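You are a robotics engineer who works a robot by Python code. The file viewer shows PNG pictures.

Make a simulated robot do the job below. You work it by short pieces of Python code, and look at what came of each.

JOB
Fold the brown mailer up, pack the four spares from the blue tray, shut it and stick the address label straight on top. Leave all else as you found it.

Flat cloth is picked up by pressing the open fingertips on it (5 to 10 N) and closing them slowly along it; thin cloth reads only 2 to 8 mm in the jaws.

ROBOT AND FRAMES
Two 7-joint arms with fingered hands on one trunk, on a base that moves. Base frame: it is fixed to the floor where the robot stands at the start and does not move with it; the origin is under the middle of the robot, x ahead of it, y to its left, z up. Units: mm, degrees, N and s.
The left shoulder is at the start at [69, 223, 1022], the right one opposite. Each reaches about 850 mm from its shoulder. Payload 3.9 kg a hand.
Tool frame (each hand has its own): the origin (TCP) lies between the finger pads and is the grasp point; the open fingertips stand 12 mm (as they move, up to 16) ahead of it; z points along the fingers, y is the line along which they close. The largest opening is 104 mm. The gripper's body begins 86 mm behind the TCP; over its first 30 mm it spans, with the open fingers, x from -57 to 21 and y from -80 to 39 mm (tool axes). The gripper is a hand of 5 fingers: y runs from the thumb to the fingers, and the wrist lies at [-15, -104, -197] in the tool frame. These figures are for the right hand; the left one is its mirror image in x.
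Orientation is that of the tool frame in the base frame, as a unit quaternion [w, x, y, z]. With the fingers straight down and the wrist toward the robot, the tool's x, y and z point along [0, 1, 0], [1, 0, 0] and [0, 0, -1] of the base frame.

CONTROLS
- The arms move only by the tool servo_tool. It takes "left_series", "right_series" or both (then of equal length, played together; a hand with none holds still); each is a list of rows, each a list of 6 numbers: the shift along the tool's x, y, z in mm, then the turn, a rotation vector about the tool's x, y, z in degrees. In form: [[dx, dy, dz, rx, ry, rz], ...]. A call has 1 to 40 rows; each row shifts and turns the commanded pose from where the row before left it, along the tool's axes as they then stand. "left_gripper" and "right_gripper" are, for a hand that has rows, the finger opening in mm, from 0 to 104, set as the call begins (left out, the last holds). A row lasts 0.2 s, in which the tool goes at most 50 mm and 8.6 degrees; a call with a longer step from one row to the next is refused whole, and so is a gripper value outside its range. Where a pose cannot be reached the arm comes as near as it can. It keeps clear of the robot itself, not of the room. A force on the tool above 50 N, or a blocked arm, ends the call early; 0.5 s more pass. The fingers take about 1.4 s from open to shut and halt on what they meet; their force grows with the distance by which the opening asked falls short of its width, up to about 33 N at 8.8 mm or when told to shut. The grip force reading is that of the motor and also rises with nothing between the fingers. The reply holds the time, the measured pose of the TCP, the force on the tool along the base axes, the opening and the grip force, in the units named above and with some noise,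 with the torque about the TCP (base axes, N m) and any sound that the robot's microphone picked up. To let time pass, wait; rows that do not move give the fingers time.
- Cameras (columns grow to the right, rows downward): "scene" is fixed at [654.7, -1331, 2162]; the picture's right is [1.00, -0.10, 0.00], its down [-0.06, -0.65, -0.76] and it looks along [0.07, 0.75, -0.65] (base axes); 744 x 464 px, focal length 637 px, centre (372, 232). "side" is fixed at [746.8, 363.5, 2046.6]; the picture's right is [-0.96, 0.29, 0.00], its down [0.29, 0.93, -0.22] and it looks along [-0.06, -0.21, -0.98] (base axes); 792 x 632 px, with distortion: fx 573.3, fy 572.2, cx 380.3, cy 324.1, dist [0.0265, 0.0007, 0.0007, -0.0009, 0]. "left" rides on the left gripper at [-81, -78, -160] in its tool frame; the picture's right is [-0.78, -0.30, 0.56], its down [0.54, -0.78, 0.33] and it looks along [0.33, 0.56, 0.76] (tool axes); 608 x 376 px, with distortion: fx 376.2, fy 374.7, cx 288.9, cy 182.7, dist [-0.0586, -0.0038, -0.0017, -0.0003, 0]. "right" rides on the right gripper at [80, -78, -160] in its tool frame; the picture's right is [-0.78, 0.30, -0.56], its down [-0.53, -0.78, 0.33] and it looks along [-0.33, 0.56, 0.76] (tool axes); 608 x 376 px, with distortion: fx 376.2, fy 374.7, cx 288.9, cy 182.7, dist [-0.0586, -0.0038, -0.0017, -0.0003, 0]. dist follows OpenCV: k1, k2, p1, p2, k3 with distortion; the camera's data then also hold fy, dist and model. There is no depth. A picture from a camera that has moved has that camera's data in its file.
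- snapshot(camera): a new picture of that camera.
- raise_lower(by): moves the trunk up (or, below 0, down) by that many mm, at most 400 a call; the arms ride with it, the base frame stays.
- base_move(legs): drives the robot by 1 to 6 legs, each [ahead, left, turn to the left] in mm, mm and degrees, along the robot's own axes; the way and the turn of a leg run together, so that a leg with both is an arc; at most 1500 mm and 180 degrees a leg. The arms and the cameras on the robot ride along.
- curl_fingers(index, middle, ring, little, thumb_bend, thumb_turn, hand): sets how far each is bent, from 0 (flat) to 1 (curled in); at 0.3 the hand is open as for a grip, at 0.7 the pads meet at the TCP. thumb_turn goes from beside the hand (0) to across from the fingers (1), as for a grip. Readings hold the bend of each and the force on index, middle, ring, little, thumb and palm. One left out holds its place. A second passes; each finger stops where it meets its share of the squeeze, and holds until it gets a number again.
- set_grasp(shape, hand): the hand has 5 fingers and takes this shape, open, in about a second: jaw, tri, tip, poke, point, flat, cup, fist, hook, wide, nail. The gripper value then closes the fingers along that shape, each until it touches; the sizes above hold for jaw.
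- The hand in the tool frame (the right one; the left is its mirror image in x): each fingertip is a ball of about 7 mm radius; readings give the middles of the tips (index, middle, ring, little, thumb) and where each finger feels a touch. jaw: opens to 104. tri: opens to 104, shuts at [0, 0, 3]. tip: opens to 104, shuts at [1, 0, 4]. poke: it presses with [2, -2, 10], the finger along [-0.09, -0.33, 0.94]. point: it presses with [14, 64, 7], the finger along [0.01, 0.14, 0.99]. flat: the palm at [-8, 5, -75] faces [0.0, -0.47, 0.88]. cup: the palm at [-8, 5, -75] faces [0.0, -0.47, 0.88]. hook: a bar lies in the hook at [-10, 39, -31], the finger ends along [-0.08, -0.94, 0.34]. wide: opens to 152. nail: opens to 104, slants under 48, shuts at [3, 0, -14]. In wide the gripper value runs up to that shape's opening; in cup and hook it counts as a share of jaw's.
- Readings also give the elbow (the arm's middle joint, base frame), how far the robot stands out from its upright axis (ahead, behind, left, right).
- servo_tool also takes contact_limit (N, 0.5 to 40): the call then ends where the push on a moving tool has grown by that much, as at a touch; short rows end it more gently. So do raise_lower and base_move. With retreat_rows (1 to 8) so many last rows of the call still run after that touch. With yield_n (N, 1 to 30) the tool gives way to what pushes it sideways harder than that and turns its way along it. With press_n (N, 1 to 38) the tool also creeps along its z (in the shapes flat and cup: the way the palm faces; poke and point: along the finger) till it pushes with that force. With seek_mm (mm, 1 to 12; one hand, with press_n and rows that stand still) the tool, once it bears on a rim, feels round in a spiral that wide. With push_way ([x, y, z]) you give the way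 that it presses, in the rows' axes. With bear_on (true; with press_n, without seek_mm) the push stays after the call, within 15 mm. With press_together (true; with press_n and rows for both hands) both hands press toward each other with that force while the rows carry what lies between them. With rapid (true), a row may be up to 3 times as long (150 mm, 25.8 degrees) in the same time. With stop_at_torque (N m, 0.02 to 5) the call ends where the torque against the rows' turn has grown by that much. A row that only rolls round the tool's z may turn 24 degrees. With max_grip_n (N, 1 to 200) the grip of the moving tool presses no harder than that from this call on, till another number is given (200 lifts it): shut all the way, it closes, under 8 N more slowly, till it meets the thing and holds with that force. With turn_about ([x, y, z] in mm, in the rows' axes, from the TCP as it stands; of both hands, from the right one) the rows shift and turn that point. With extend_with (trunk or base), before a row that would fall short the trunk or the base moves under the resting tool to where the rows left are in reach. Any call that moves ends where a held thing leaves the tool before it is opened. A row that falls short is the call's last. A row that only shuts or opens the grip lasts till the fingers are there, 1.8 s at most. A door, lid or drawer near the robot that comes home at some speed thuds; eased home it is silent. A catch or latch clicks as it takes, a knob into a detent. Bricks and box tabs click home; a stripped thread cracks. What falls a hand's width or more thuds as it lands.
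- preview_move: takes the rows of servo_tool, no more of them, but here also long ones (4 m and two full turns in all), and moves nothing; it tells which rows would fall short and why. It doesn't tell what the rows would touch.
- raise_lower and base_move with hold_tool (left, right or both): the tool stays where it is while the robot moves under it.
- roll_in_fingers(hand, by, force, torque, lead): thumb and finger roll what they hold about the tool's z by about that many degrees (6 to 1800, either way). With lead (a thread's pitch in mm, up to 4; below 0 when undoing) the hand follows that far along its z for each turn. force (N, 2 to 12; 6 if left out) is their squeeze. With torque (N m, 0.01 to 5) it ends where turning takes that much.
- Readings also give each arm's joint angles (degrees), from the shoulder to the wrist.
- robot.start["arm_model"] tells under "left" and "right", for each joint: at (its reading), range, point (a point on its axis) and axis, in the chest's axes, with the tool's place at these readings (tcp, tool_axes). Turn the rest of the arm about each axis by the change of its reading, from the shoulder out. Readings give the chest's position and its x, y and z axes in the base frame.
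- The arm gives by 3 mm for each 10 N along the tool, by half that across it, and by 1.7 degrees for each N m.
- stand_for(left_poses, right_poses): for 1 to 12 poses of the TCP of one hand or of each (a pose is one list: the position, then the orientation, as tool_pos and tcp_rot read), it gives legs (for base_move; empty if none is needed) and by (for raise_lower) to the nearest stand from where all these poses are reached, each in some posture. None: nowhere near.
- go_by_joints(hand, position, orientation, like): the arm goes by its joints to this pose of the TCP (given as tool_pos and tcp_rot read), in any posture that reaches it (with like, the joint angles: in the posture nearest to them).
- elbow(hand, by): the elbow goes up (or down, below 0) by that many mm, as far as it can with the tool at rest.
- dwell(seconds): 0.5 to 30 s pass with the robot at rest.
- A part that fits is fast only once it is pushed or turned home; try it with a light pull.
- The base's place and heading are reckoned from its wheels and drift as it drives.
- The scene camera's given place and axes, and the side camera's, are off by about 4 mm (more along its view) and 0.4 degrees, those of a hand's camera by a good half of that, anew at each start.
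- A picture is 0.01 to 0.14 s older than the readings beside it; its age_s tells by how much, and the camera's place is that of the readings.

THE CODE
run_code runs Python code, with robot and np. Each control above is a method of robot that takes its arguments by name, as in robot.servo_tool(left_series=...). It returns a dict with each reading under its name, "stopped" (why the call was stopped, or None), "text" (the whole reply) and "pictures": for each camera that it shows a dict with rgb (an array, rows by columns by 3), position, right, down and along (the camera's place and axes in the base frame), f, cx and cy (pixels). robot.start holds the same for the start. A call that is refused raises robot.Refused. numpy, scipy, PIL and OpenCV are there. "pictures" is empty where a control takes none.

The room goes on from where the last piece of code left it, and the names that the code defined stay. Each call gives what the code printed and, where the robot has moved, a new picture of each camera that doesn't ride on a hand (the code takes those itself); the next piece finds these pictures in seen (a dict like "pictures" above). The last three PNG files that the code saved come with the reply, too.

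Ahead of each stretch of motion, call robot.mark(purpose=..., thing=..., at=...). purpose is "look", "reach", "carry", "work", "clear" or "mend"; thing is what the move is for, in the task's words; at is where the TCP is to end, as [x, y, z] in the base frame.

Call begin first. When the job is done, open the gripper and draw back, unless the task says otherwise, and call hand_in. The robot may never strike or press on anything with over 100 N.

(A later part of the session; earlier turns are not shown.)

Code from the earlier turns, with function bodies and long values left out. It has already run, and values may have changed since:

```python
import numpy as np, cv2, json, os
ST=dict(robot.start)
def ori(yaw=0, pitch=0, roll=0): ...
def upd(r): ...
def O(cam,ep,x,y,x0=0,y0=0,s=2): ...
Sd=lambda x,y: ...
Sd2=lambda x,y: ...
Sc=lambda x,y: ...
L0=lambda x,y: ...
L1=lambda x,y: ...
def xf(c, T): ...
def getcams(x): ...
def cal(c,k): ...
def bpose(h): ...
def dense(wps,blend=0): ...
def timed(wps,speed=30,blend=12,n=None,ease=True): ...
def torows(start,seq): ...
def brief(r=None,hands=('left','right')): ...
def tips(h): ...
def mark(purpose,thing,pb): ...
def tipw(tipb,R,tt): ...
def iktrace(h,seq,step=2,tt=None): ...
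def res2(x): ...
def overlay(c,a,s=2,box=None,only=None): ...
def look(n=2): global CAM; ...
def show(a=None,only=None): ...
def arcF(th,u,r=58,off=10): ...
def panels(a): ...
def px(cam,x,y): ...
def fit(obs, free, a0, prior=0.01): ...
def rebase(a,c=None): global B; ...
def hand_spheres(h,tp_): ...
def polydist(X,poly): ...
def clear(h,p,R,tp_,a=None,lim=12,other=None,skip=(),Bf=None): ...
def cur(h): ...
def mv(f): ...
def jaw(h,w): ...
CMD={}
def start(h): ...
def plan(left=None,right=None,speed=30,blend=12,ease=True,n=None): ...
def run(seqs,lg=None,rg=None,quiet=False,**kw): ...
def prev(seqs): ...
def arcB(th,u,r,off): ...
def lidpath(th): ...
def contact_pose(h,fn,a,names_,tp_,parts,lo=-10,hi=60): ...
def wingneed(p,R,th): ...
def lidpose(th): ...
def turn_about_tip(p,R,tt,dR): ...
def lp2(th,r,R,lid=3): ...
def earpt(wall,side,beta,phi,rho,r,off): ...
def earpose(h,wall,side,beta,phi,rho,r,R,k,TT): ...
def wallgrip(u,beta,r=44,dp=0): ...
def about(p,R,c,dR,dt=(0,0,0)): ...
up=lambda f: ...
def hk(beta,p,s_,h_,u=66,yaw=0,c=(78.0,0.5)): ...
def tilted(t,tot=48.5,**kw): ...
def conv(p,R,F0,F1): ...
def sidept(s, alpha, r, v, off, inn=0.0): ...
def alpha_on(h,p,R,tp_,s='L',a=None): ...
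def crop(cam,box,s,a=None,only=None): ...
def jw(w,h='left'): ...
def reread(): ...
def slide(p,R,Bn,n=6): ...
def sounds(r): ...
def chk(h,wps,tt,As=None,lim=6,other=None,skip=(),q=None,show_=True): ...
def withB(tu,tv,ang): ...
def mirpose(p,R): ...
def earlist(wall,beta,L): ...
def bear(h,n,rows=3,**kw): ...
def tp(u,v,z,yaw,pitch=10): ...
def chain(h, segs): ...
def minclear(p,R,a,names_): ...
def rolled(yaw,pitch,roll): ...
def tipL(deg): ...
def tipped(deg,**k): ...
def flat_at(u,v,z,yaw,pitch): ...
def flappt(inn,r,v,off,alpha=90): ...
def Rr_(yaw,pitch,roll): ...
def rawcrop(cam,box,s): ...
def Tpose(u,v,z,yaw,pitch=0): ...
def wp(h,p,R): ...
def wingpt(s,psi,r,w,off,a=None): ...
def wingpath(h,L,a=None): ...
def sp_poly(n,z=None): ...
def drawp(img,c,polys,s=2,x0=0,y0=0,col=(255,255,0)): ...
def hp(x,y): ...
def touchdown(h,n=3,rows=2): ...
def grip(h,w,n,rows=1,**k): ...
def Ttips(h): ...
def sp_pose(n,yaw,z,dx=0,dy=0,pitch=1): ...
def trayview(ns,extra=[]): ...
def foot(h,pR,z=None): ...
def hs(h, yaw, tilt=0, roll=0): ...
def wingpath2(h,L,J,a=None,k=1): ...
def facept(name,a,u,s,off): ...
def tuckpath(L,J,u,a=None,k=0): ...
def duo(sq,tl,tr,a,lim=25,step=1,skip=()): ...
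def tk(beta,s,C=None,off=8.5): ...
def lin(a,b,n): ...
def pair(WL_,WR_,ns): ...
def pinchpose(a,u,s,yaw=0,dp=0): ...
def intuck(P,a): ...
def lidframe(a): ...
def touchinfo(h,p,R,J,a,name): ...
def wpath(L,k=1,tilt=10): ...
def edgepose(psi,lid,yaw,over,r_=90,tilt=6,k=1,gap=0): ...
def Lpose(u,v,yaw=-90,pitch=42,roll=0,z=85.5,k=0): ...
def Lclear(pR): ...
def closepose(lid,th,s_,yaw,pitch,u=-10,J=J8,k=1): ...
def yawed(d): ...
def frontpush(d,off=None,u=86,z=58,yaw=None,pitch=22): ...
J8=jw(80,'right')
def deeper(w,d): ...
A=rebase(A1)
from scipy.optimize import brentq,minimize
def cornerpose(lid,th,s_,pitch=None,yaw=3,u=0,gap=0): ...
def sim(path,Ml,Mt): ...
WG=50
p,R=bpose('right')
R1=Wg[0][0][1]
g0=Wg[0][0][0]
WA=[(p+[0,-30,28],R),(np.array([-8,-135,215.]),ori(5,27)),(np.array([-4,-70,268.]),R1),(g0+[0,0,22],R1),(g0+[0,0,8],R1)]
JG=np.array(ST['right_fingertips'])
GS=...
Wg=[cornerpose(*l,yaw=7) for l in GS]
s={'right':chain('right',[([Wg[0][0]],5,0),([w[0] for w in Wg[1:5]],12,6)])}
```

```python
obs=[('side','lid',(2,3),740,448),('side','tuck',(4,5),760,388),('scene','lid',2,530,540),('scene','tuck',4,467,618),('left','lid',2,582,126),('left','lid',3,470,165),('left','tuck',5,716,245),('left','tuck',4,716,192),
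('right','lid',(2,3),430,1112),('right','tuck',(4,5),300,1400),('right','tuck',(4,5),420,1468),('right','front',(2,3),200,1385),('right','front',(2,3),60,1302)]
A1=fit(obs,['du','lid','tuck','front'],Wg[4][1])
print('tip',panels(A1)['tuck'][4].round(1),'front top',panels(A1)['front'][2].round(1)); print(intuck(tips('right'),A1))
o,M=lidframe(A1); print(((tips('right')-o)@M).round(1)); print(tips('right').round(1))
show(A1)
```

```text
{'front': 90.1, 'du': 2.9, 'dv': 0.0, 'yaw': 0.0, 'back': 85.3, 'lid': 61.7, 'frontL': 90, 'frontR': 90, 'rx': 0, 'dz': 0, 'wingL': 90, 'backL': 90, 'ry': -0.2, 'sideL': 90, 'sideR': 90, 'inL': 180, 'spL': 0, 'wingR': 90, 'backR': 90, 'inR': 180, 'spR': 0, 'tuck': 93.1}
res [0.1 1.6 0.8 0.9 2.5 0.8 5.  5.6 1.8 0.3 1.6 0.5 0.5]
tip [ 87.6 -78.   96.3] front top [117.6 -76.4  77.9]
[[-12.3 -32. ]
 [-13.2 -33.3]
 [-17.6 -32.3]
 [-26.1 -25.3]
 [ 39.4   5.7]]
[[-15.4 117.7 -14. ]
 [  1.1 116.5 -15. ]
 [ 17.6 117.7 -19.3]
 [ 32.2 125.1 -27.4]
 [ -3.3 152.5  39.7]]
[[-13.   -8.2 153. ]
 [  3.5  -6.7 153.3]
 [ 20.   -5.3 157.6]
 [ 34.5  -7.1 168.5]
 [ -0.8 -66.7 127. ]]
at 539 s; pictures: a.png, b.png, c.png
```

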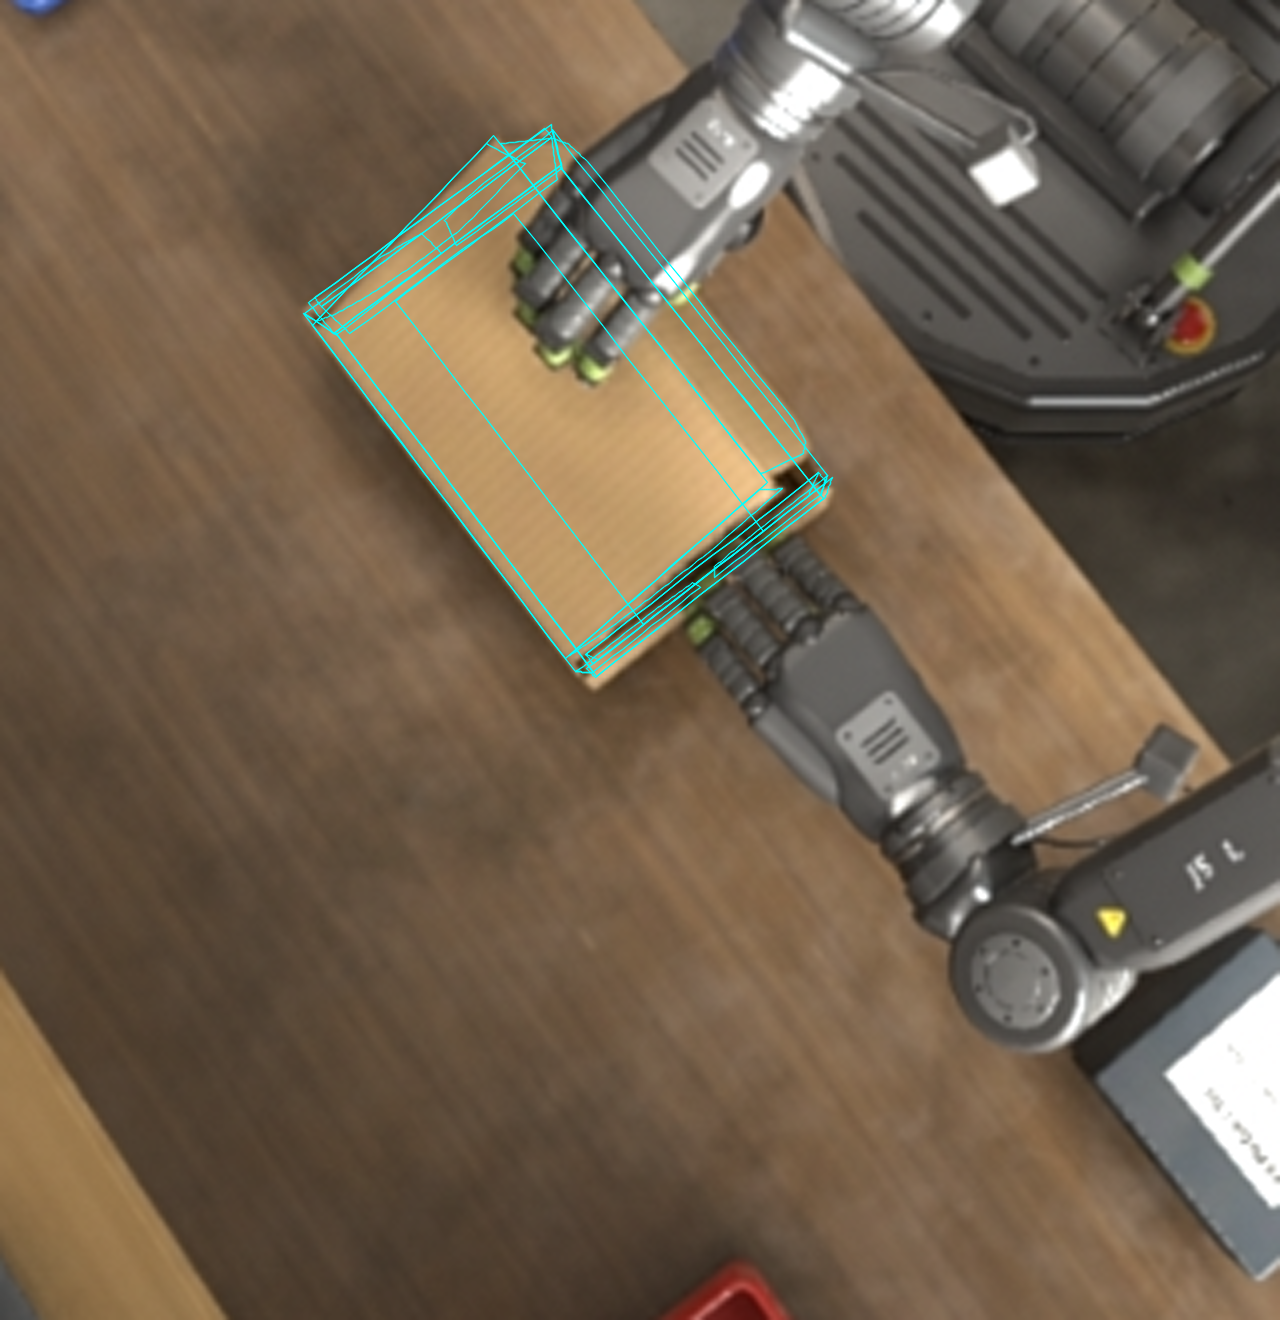

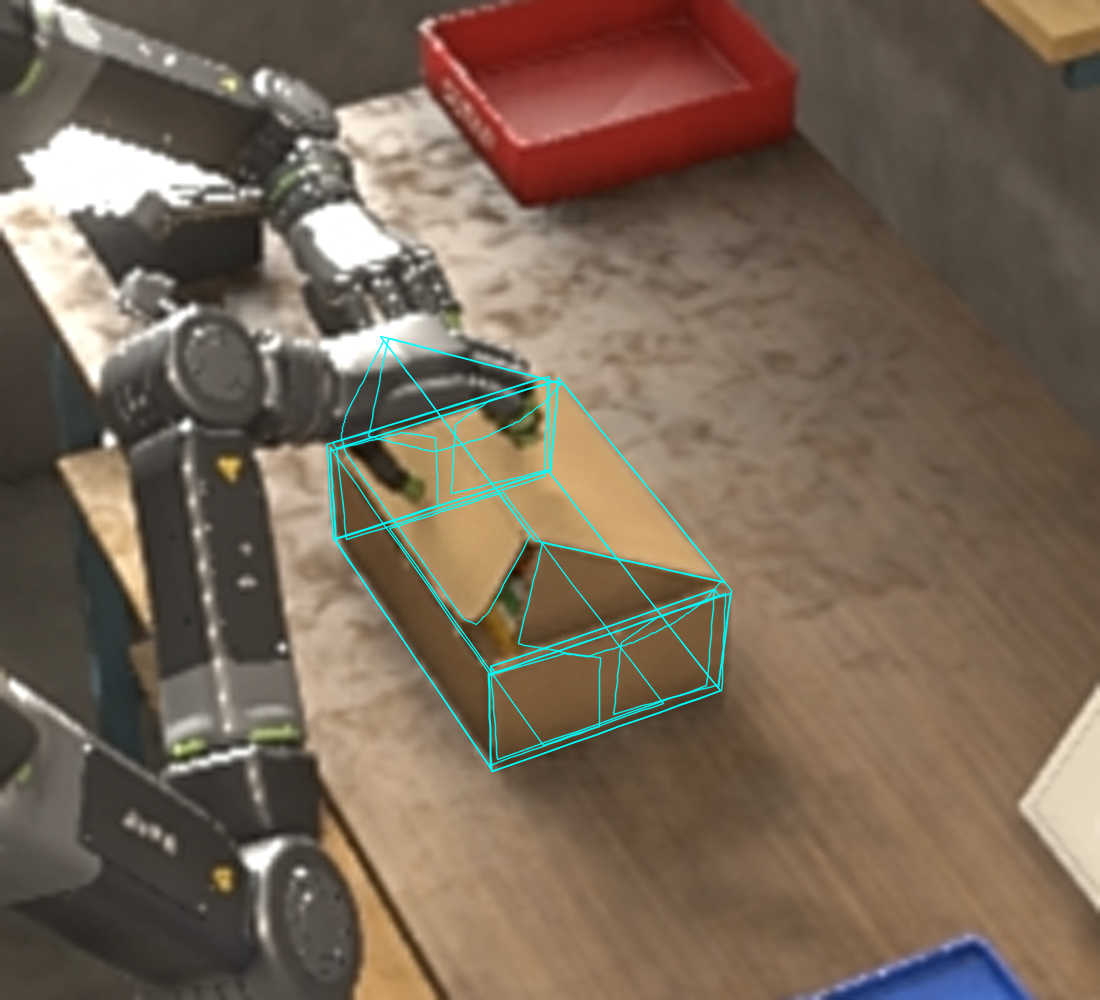

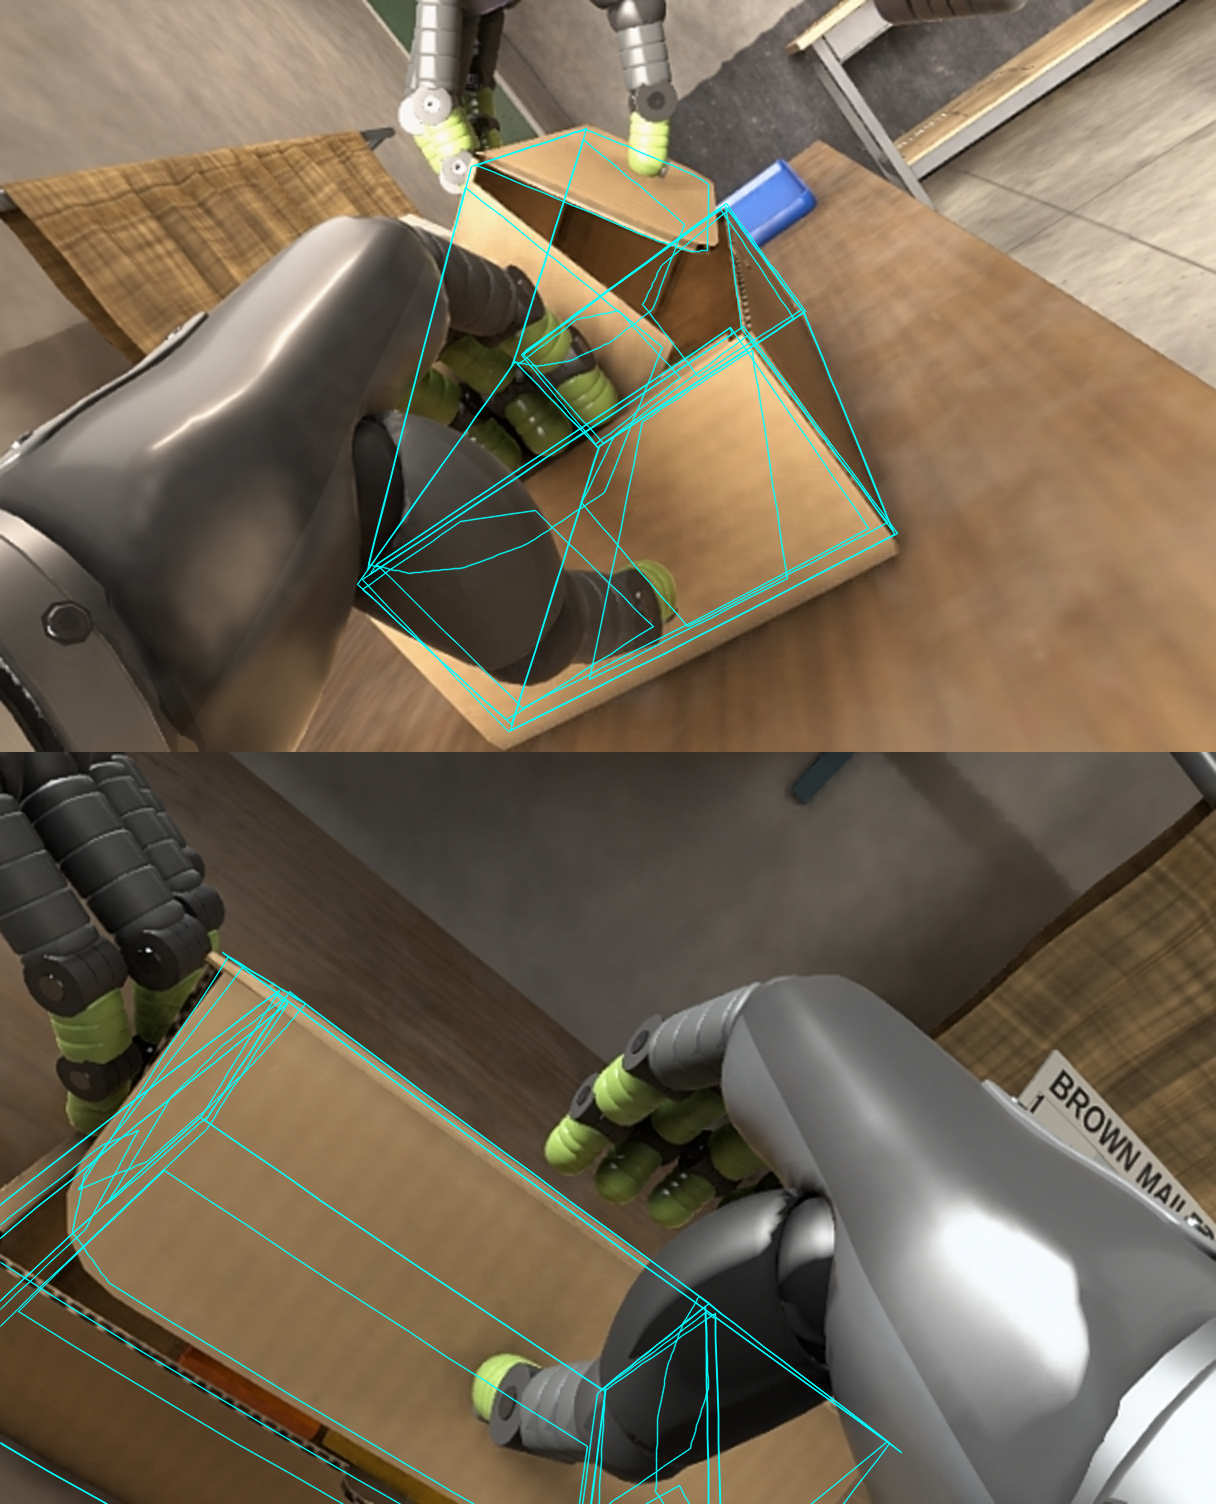

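```python
def cornerpose2(lid,th,s_,yaw=7,u=-1,gap=0.5,toff=5.7):
    a_={**A,'lid':lid,'tuck':th}; c=facept('tuck',a_,u,s_,toff); o,M=lidframe(a_)
    f=lambda p_:(-(((JG[:3]@ori(yaw,p_).T+tipw(c,ori(yaw,p_),JG[4])[0])-o)@M)[:,2]).min()-8.5-gap
    pu=brentq(f,-10,70); w=tipw(c,ori(yaw,pu),JG[4])
    print((lid,th,s_),'pitch %.1f'%pu,'r',(((JG[0]@w[1].T+w[0])-o)@M)[1].round(),'tip',panels(a_)['tuck'][4][1:].round(1),'TCP',w[0].round(1),clear('right',*w,JG,a_,lim=6,other=cur('left'),skip=('tuck','lid')))
    return w,a_
A['front']=90
w0=cornerpose2(61.7,93.1,39.4,gap=5.5); print(bpose('right')[0],start('right')[0])
Wh=[cornerpose2(*l,gap=g) for l,g in [((62,99,39),3),((63.5,104,38.5),1),((67,105.5,38.5),0),((72,104.5,38.5),0),((76,102,38.5),0)]]
d=start('right')[0]-bpose('right')[0]; print(d)
s={'right':chain('right',[([(w[0][0]+d,w[0][1]) for w in Wh[:3]],5,2)])}; print(len(s['right']))
r=run(s); brief(None,['left']); look(2); show(Wh[2][1]); print(intuck(tips('right'),Wh[2][1]))
```

```text
(61.7, 93.1, 39.4) pitch 24.7 r 118.0 tip [-78.   96.3] TCP [ -4.8 -38.2 143.5] {}
[ -4.2 -38.2 143.4] [ -3.8 -38.5 141.6]
(62, 99, 39) pitch 20.9 r 110.0 tip [-71.5  92.1] TCP [ -5.  -33.9 138.7] {}
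(63.5, 104, 38.5) pitch 18.6 r 103.0 tip [-65.9  85.9] TCP [ -5.  -31.4 132.6] {}
(67, 105.5, 38.5) pitch 20.6 r 101.0 tip [-64.3  76.4] TCP [ -4.9 -33.2 124.4] {}
(72, 104.5, 38.5) pitch 25.6 r 102.0 tip [-64.9  63.8] TCP [ -4.7 -37.5 114.3] {}
(76, 102, 38.5) pitch 29.7 r 103.0 tip [-66.7  53.8] TCP [ -4.5 -41.5 106.2] {'thumb_tip/front': 3}
[ 0.4 -0.3 -1.8]
11
right off aim by [ 0.9 -0.5  2.3]
  # left_touch: [-, [10.3, 26.9, 12.2], -, -, -]
  # right_touch: [-, -, -, -, [-0.6, -28.4, 6.0]]
  # right joints allow a turn about the tool's z of: [40.0, -250.0]
  # stops so far: 1, the hardest at 52 N
right p [ -3.6 -34.  124.8] F [-1.  -3.3  1.1] w 51.2 ff [0.0, 0.0, 0.0, 0.1, 3.7, 0.1] q [ 33.   6. -50. 114. -15. -92.  48.]
left p [-141.8  -21.6   69.7] F [-1.3  1.  12.1] w 39.2 ff [0.0, 13.5, 0.1, 0.1, 0.0, 0.0] q [  79.   30. -122.   45.   16.   81.   56.]
[[  4.6 -47.7]
 [  4.  -49.2]
 [ -0.5 -50. ]
 [-11.1 -46.8]
 [ 38.    6.8]]
at 542 s; pictures: scene, side, a.png, b.png, c.png
```

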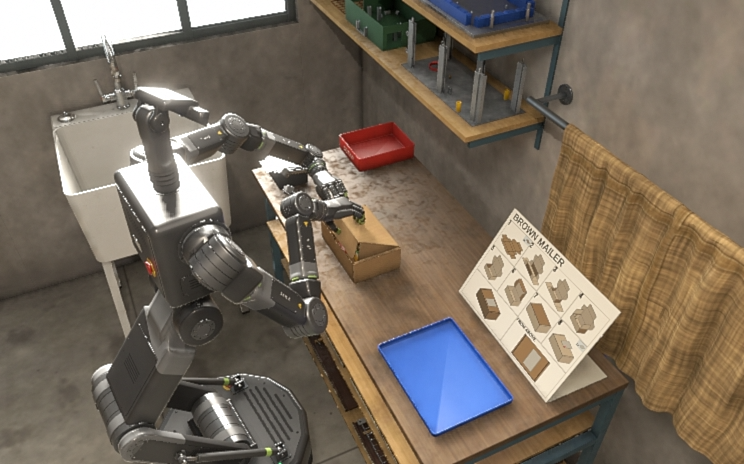

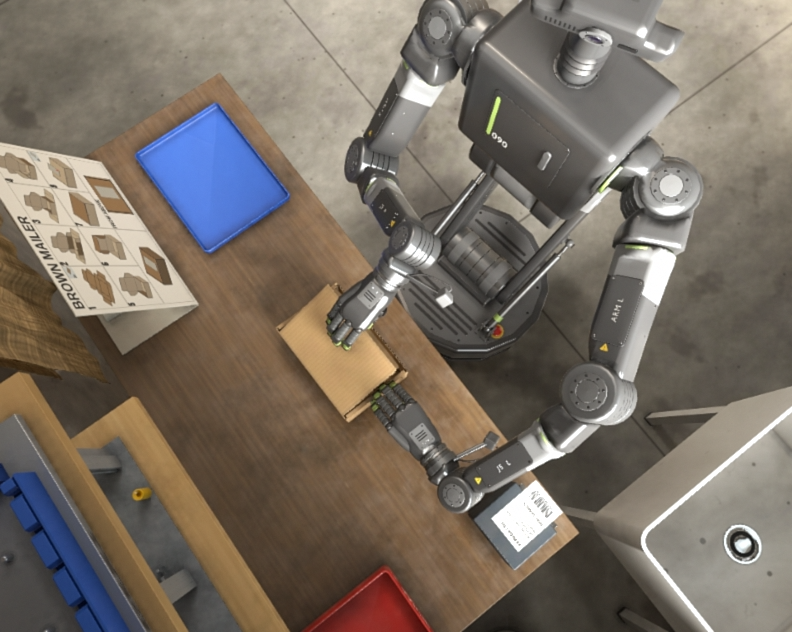

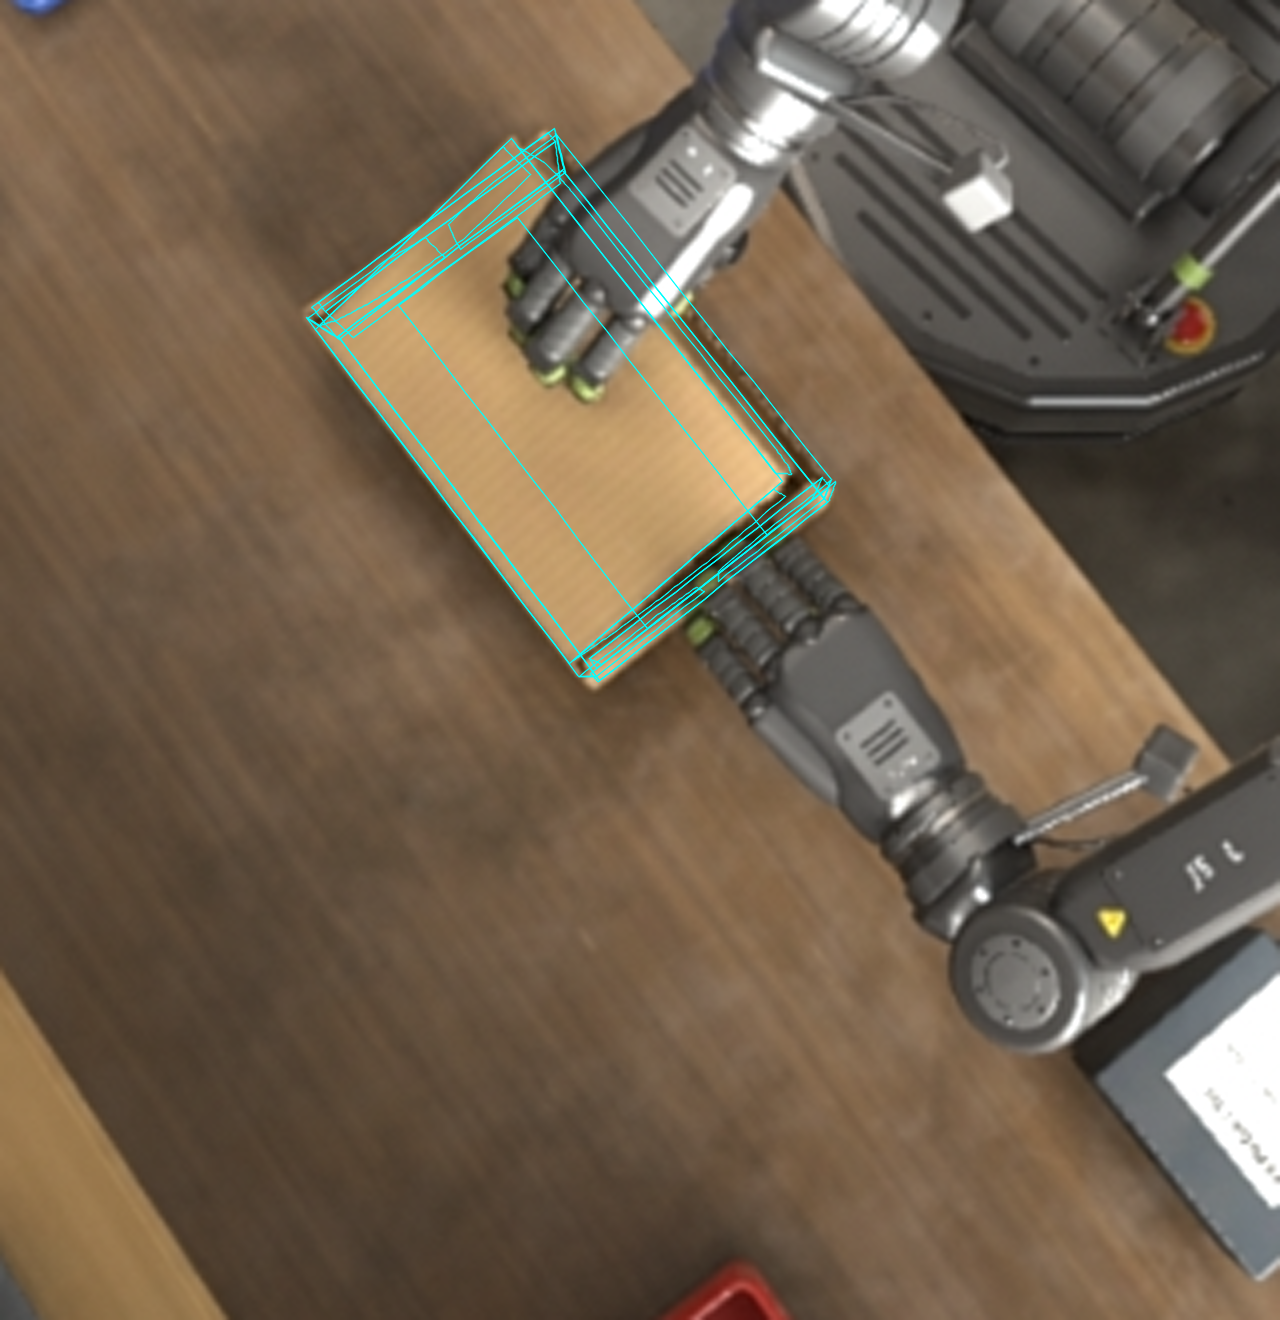

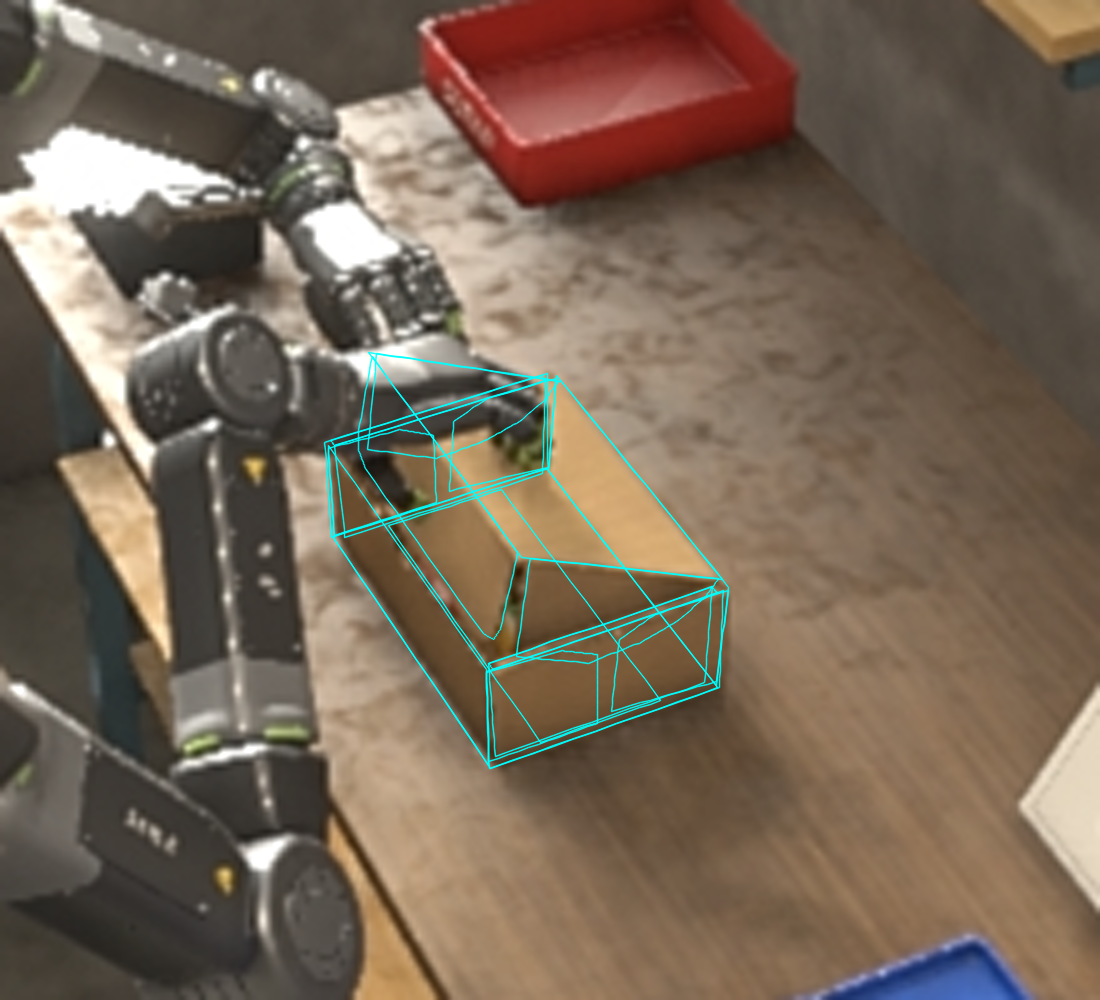

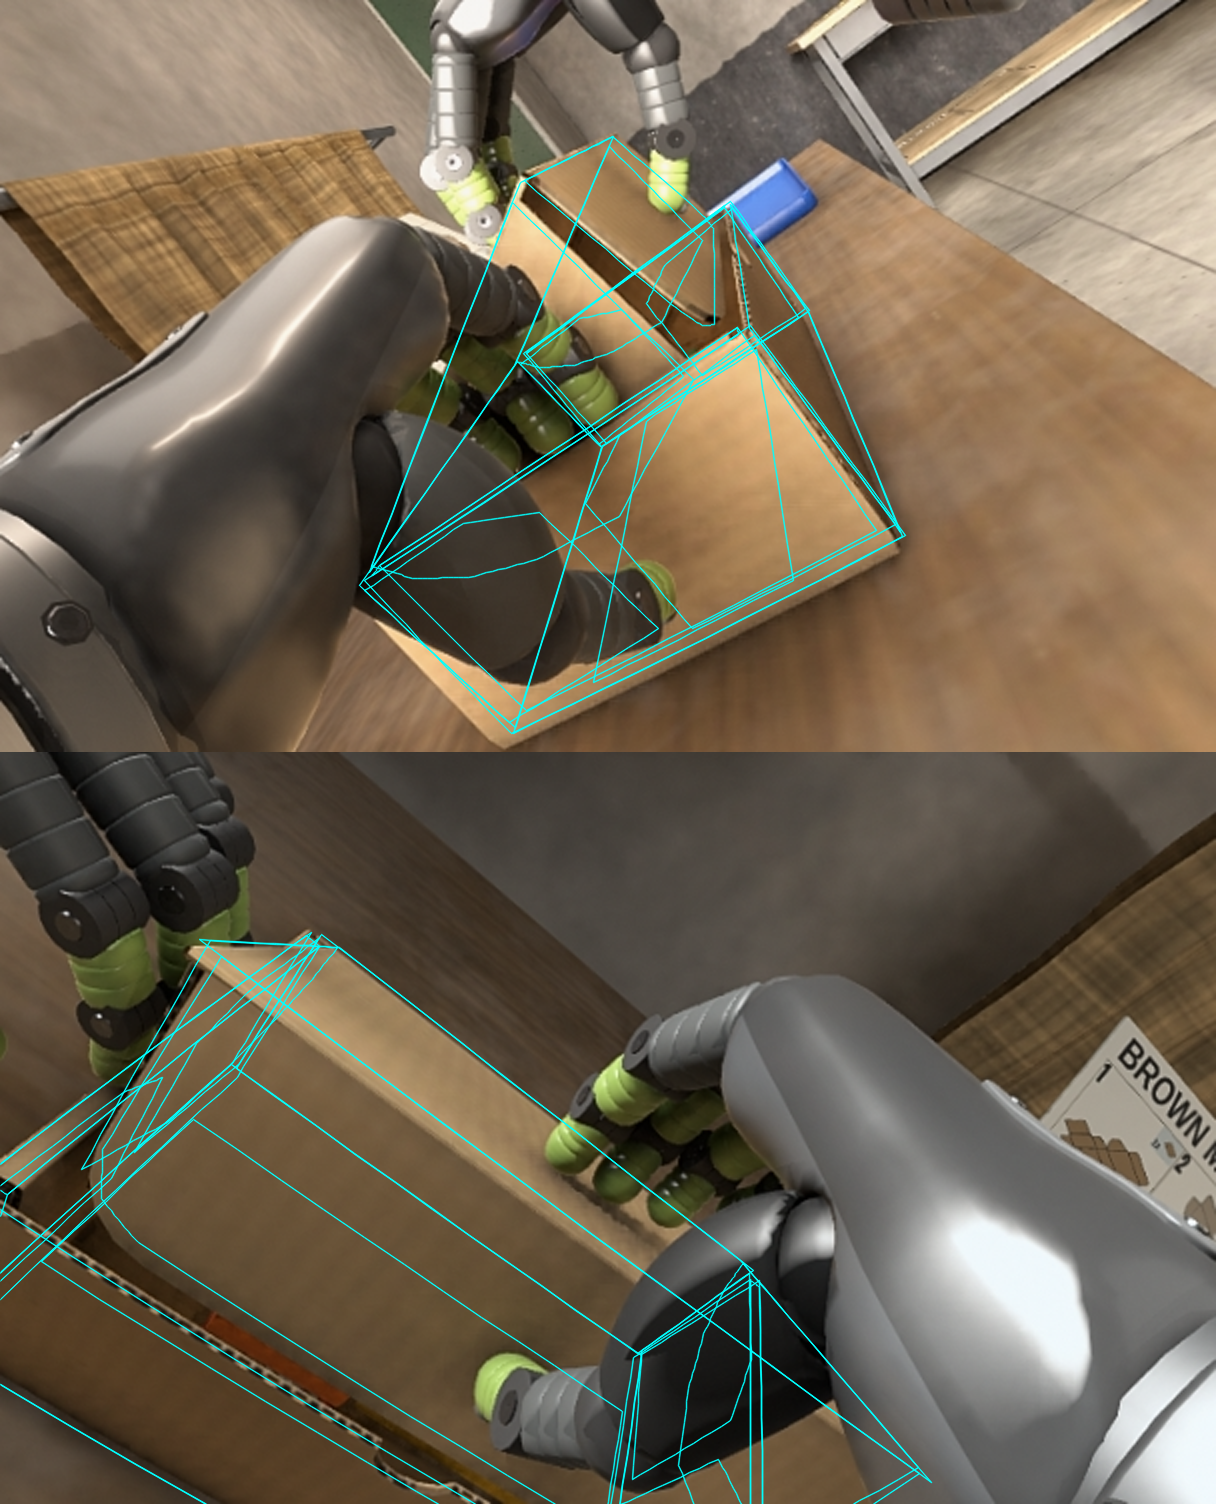

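```python
def lidpress(lid,r_,pitch,yaw=5,u=0,off=8.5):
    a_={**A,'lid':lid,'tuck':90}; o,M=lidframe(a_); R=ori(yaw,pitch)
    w=tipw(o+M@np.array([u,r_,-off]),R,JG[1]); h=(-(((JG[:3]@R.T+w[0])-o)@M)[:,2]).min(); w=(w[0]-M[:,2]*(off-h),R)
    print((lid,r_,pitch),w[0].round(1),'thumb',(R@JG[4]+w[0]).round(),clear('right',*w,JG,a_,lim=10,other=cur('left'),skip=('tuck','lid'))); return w
Wl=[lidpress(75,118,24),lidpress(77,130,22),lidpress(84,133,20),lidpress(92,133,20)]
W=[Wh[3][0],cornerpose2(74,103.5,38.5,gap=0)[0]]+Wl
d=start('right')[0]-bpose('right')[0]; print(d)
s={'right':chain('right',[([(w[0]+d,w[1]) for w in W],7,3)])}; print(len(s['right']))
if prev(s):
    r=run(s); brief(None,['left']); look(2); A2={**A,'lid':92,'tuck':84}; show(A2); print(tips('right').round(1))
```

```text
(75, 118, 24) [ -9.2 -56.5 116.1] thumb [ -7. -85. 100.] {}
(77, 130, 22) [ -9.2 -69.9 117. ] thumb [ -7. -99. 102.] {}
(84, 133, 20) [ -9.1 -78.1 103.4] thumb [  -7. -108.   89.] {}
(92, 133, 20) [ -9.1 -81.5  85. ] thumb [  -7. -111.   71.] {}
(74, 103.5, 38.5) pitch 27.6 r 102.0 tip [-65.6  58.8] TCP [ -4.6 -39.4 110.2] {}
[-0.9  0.5 -2.3]
17
every row is in reach
  # left_touch: [-, [11.2, 25.6, 11.5], -, -, -]
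  # right_touch: [-, [-9.5, 29.1, 12.0], -, -, -]
  # right joints allow a turn about the tool's z of: [30.0, -270.0]
  # stops so far: 1, the hardest at 52 N
right p [ -9.6 -79.4  84.2] F [0.8 0.1 1.6] w 48.6 ff [0.1, 1.0, 0.1, 0.1, 0.0, 0.1] q [ 26.   6. -56. 116. -24. -93.  53.]
left p [-141.4  -21.9   69.6] F [-1.7 -0.1 12.6] w 39.3 ff [0.0, 13.0, 0.1, 0.0, 0.0, 0.0] q [  78.   30. -122.   45.   16.   81.   56.]
[[ -17.3  -48.4   91.3]
 [  -1.8  -48.    91.7]
 [  15.7  -46.4   96. ]
 [  30.1  -47.9  107.1]
 [  -7.2 -109.2   70.2]]
at 546 s; pictures: scene, side, a.png, b.png, c.png
```

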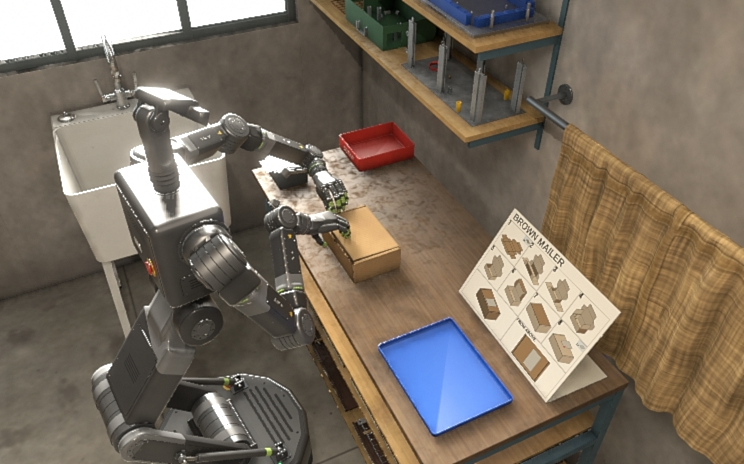

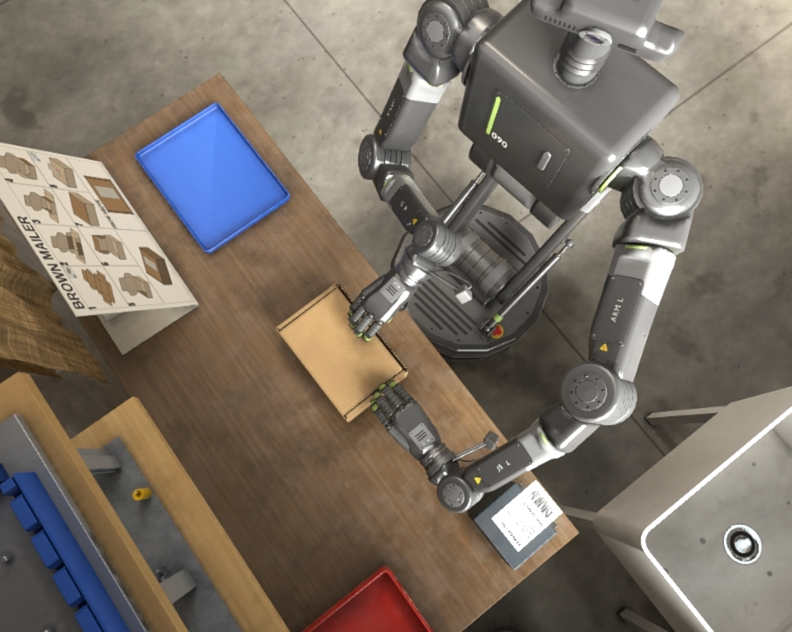

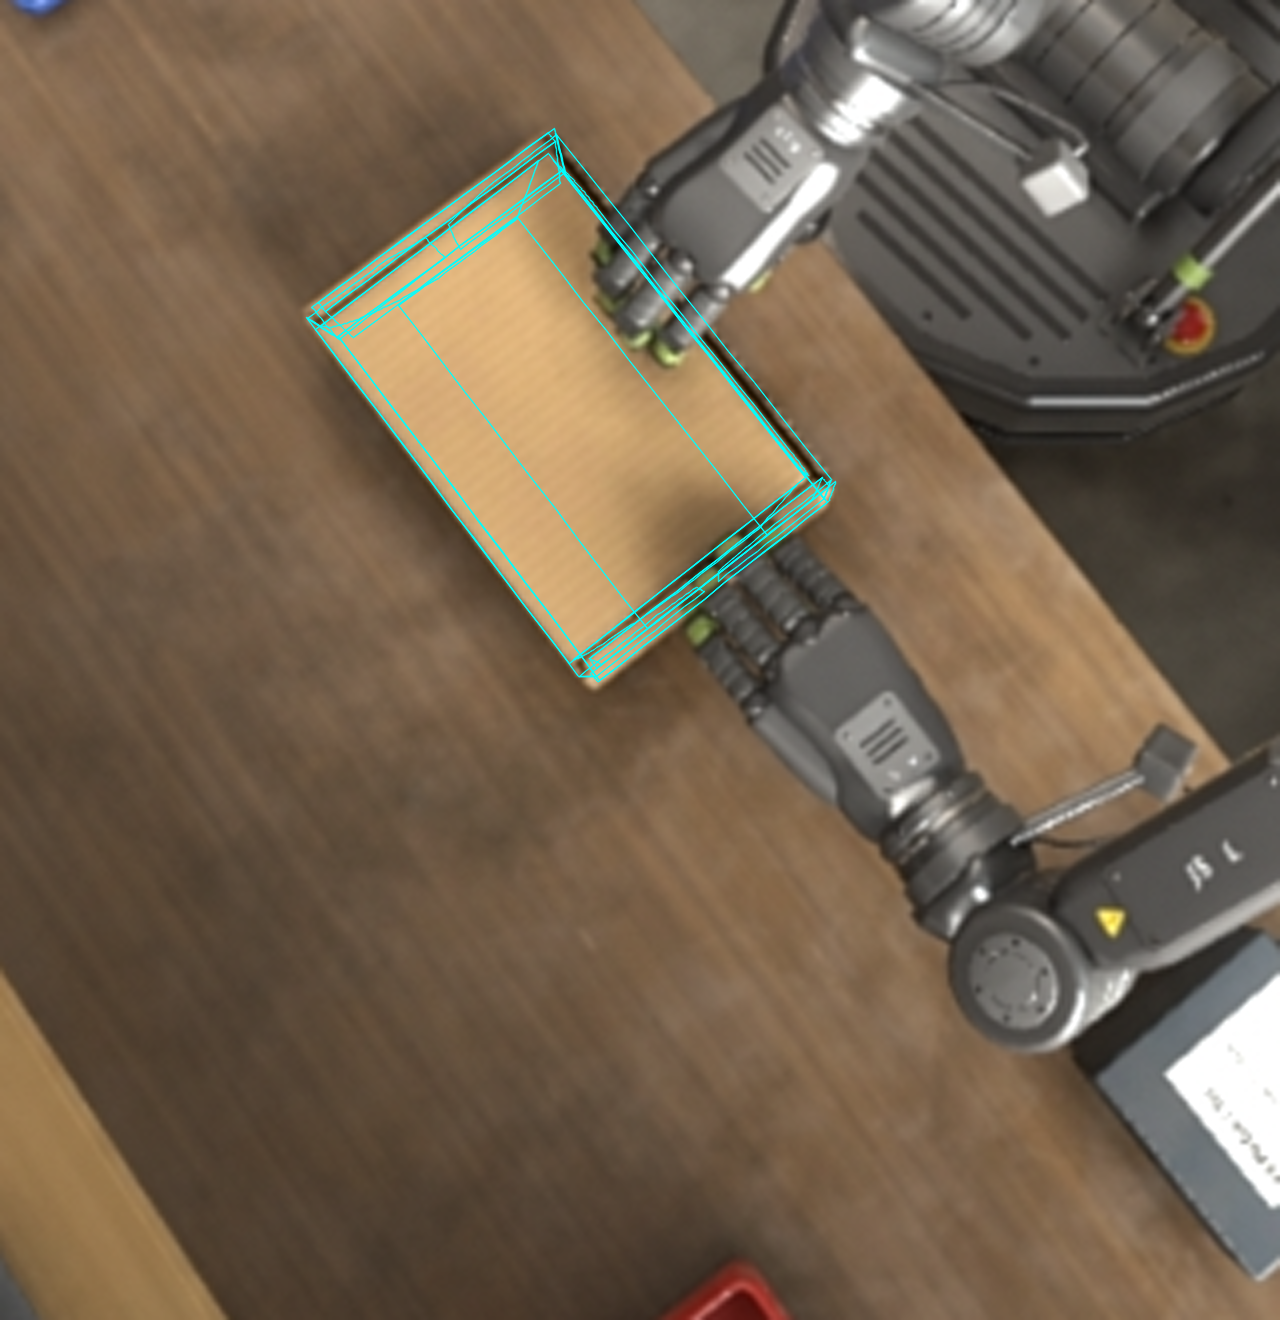

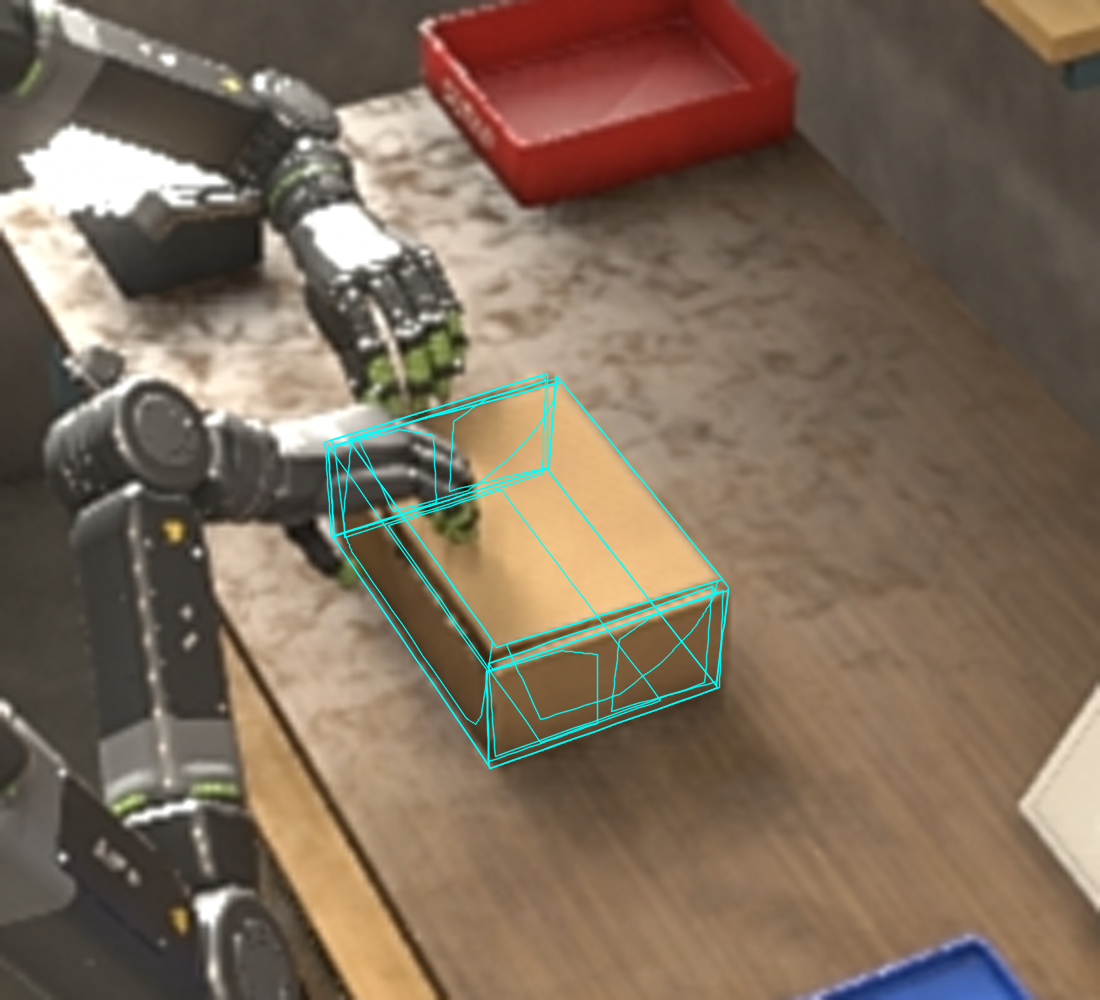

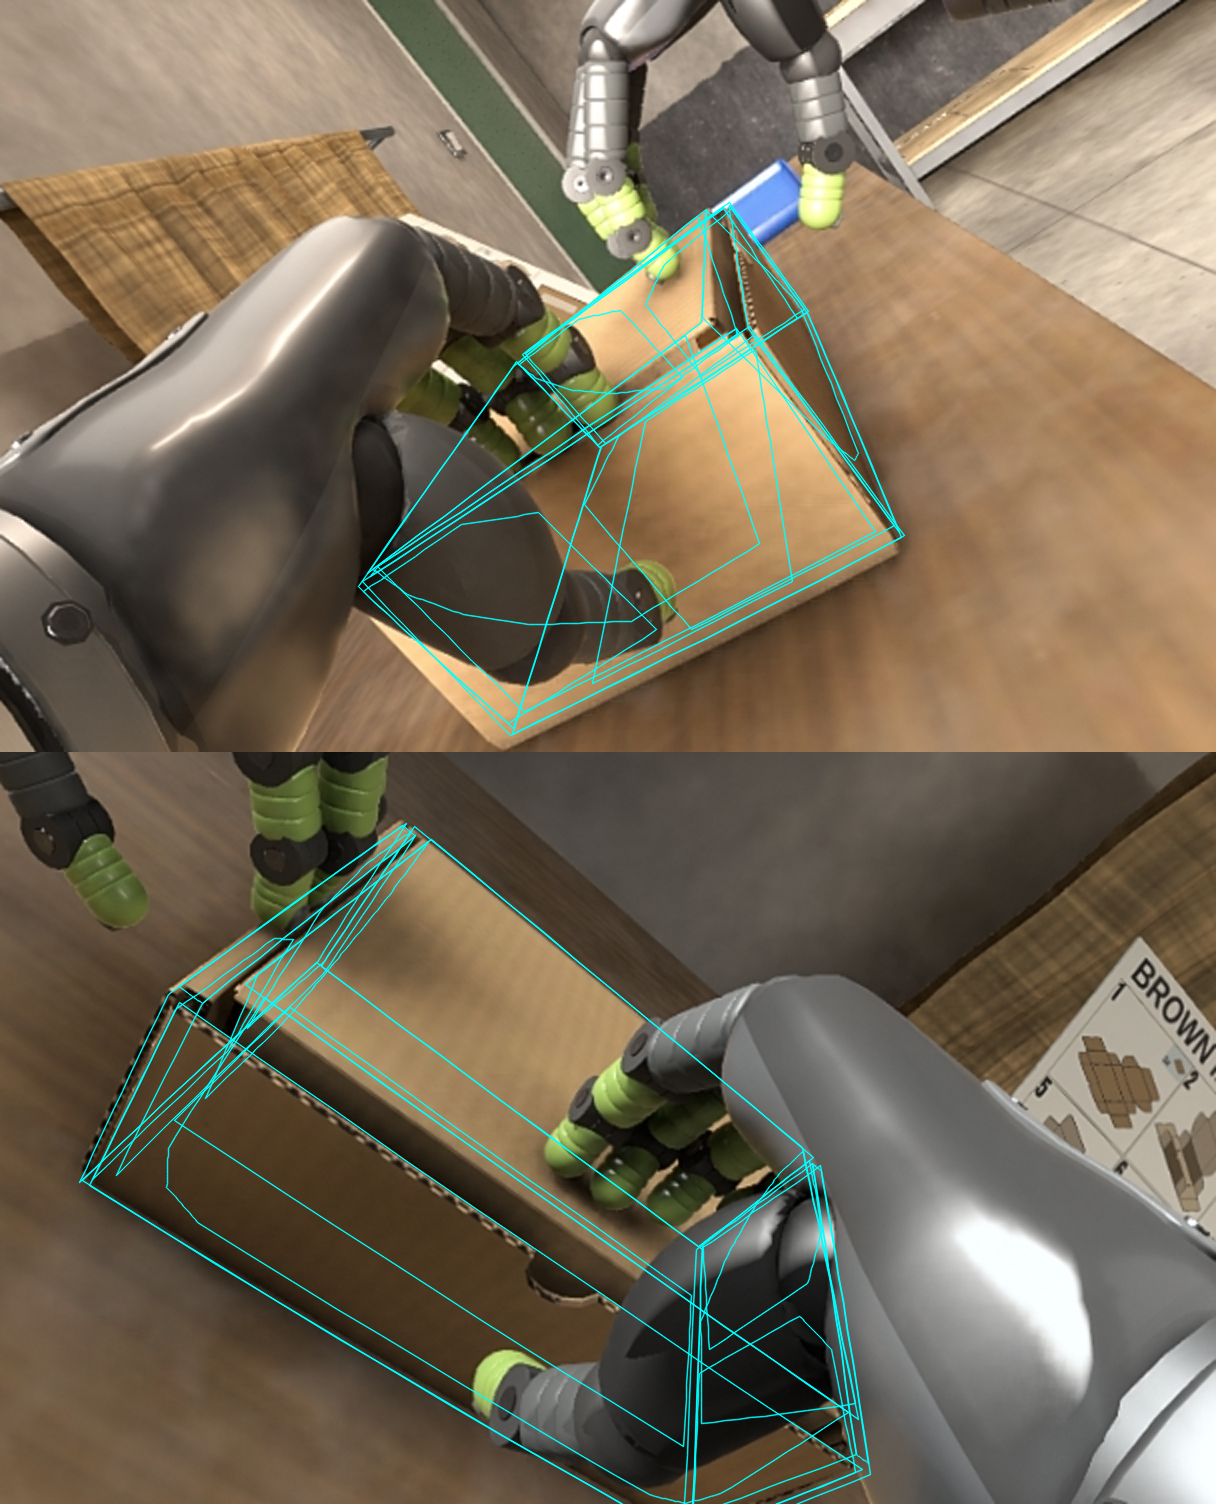

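```python
p,R=bpose('right'); mark('work','lid of the mailer: press it home',p-[0,0,9])
rows=torows((p,R),[(p-[0,0,2.5*i],R) for i in(1,2)])+[[0]*6]*4
r=upd(robot.servo_tool(right_series=rows,press_n=8,push_way=list(R.T@np.array([0,0,-1.])))); CMD.pop('right',None); brief(r); print(tips('right').round(1)); print([l for l in r['text'].split('\n') if 'sound' in l.lower() or 'heard' in l.lower()])
look(2); show({**A,'lid':95.5,'tuck':82})
```

```text
# left_mean force: [0.01, 0.93, 13.17]
  # left_touch: [-, [9.6, 25.2, 11.9], -, -, -]
  # right_mean force: [-0.8, -0.21, 4.49]
  # right_touch: [-, [-11.5, 30.5, 11.3], -, -, -]
  # right joints allow a turn about the tool's z of: [30.0, -270.0]
  # stops so far: 1, the hardest at 52 N
left p [-141.2  -21.8   69.9] F [ 0.4  1.1 12.7] w 39.4 ff [0.0, 12.8, 0.0, 0.0, 0.1, 0.0] q [  78.   30. -122.   45.   16.   81.   56.]
right p [-10.8 -79.1  72.4] F [-0.3 -2.   7.1] w 49.8 ff [0.1, 7.6, 0.0, 0.0, 0.0, 0.1] q [ 24.   7. -56. 115. -26. -90.  54.]
[[ -18.6  -48.3   79.8]
 [  -2.9  -47.2   80.4]
 [  14.4  -46.2   84.4]
 [  28.9  -47.7   95.5]
 [  -8.3 -108.8   58.1]]
[]
at 547 s; pictures: scene, side, a.png, b.png, c.png
```

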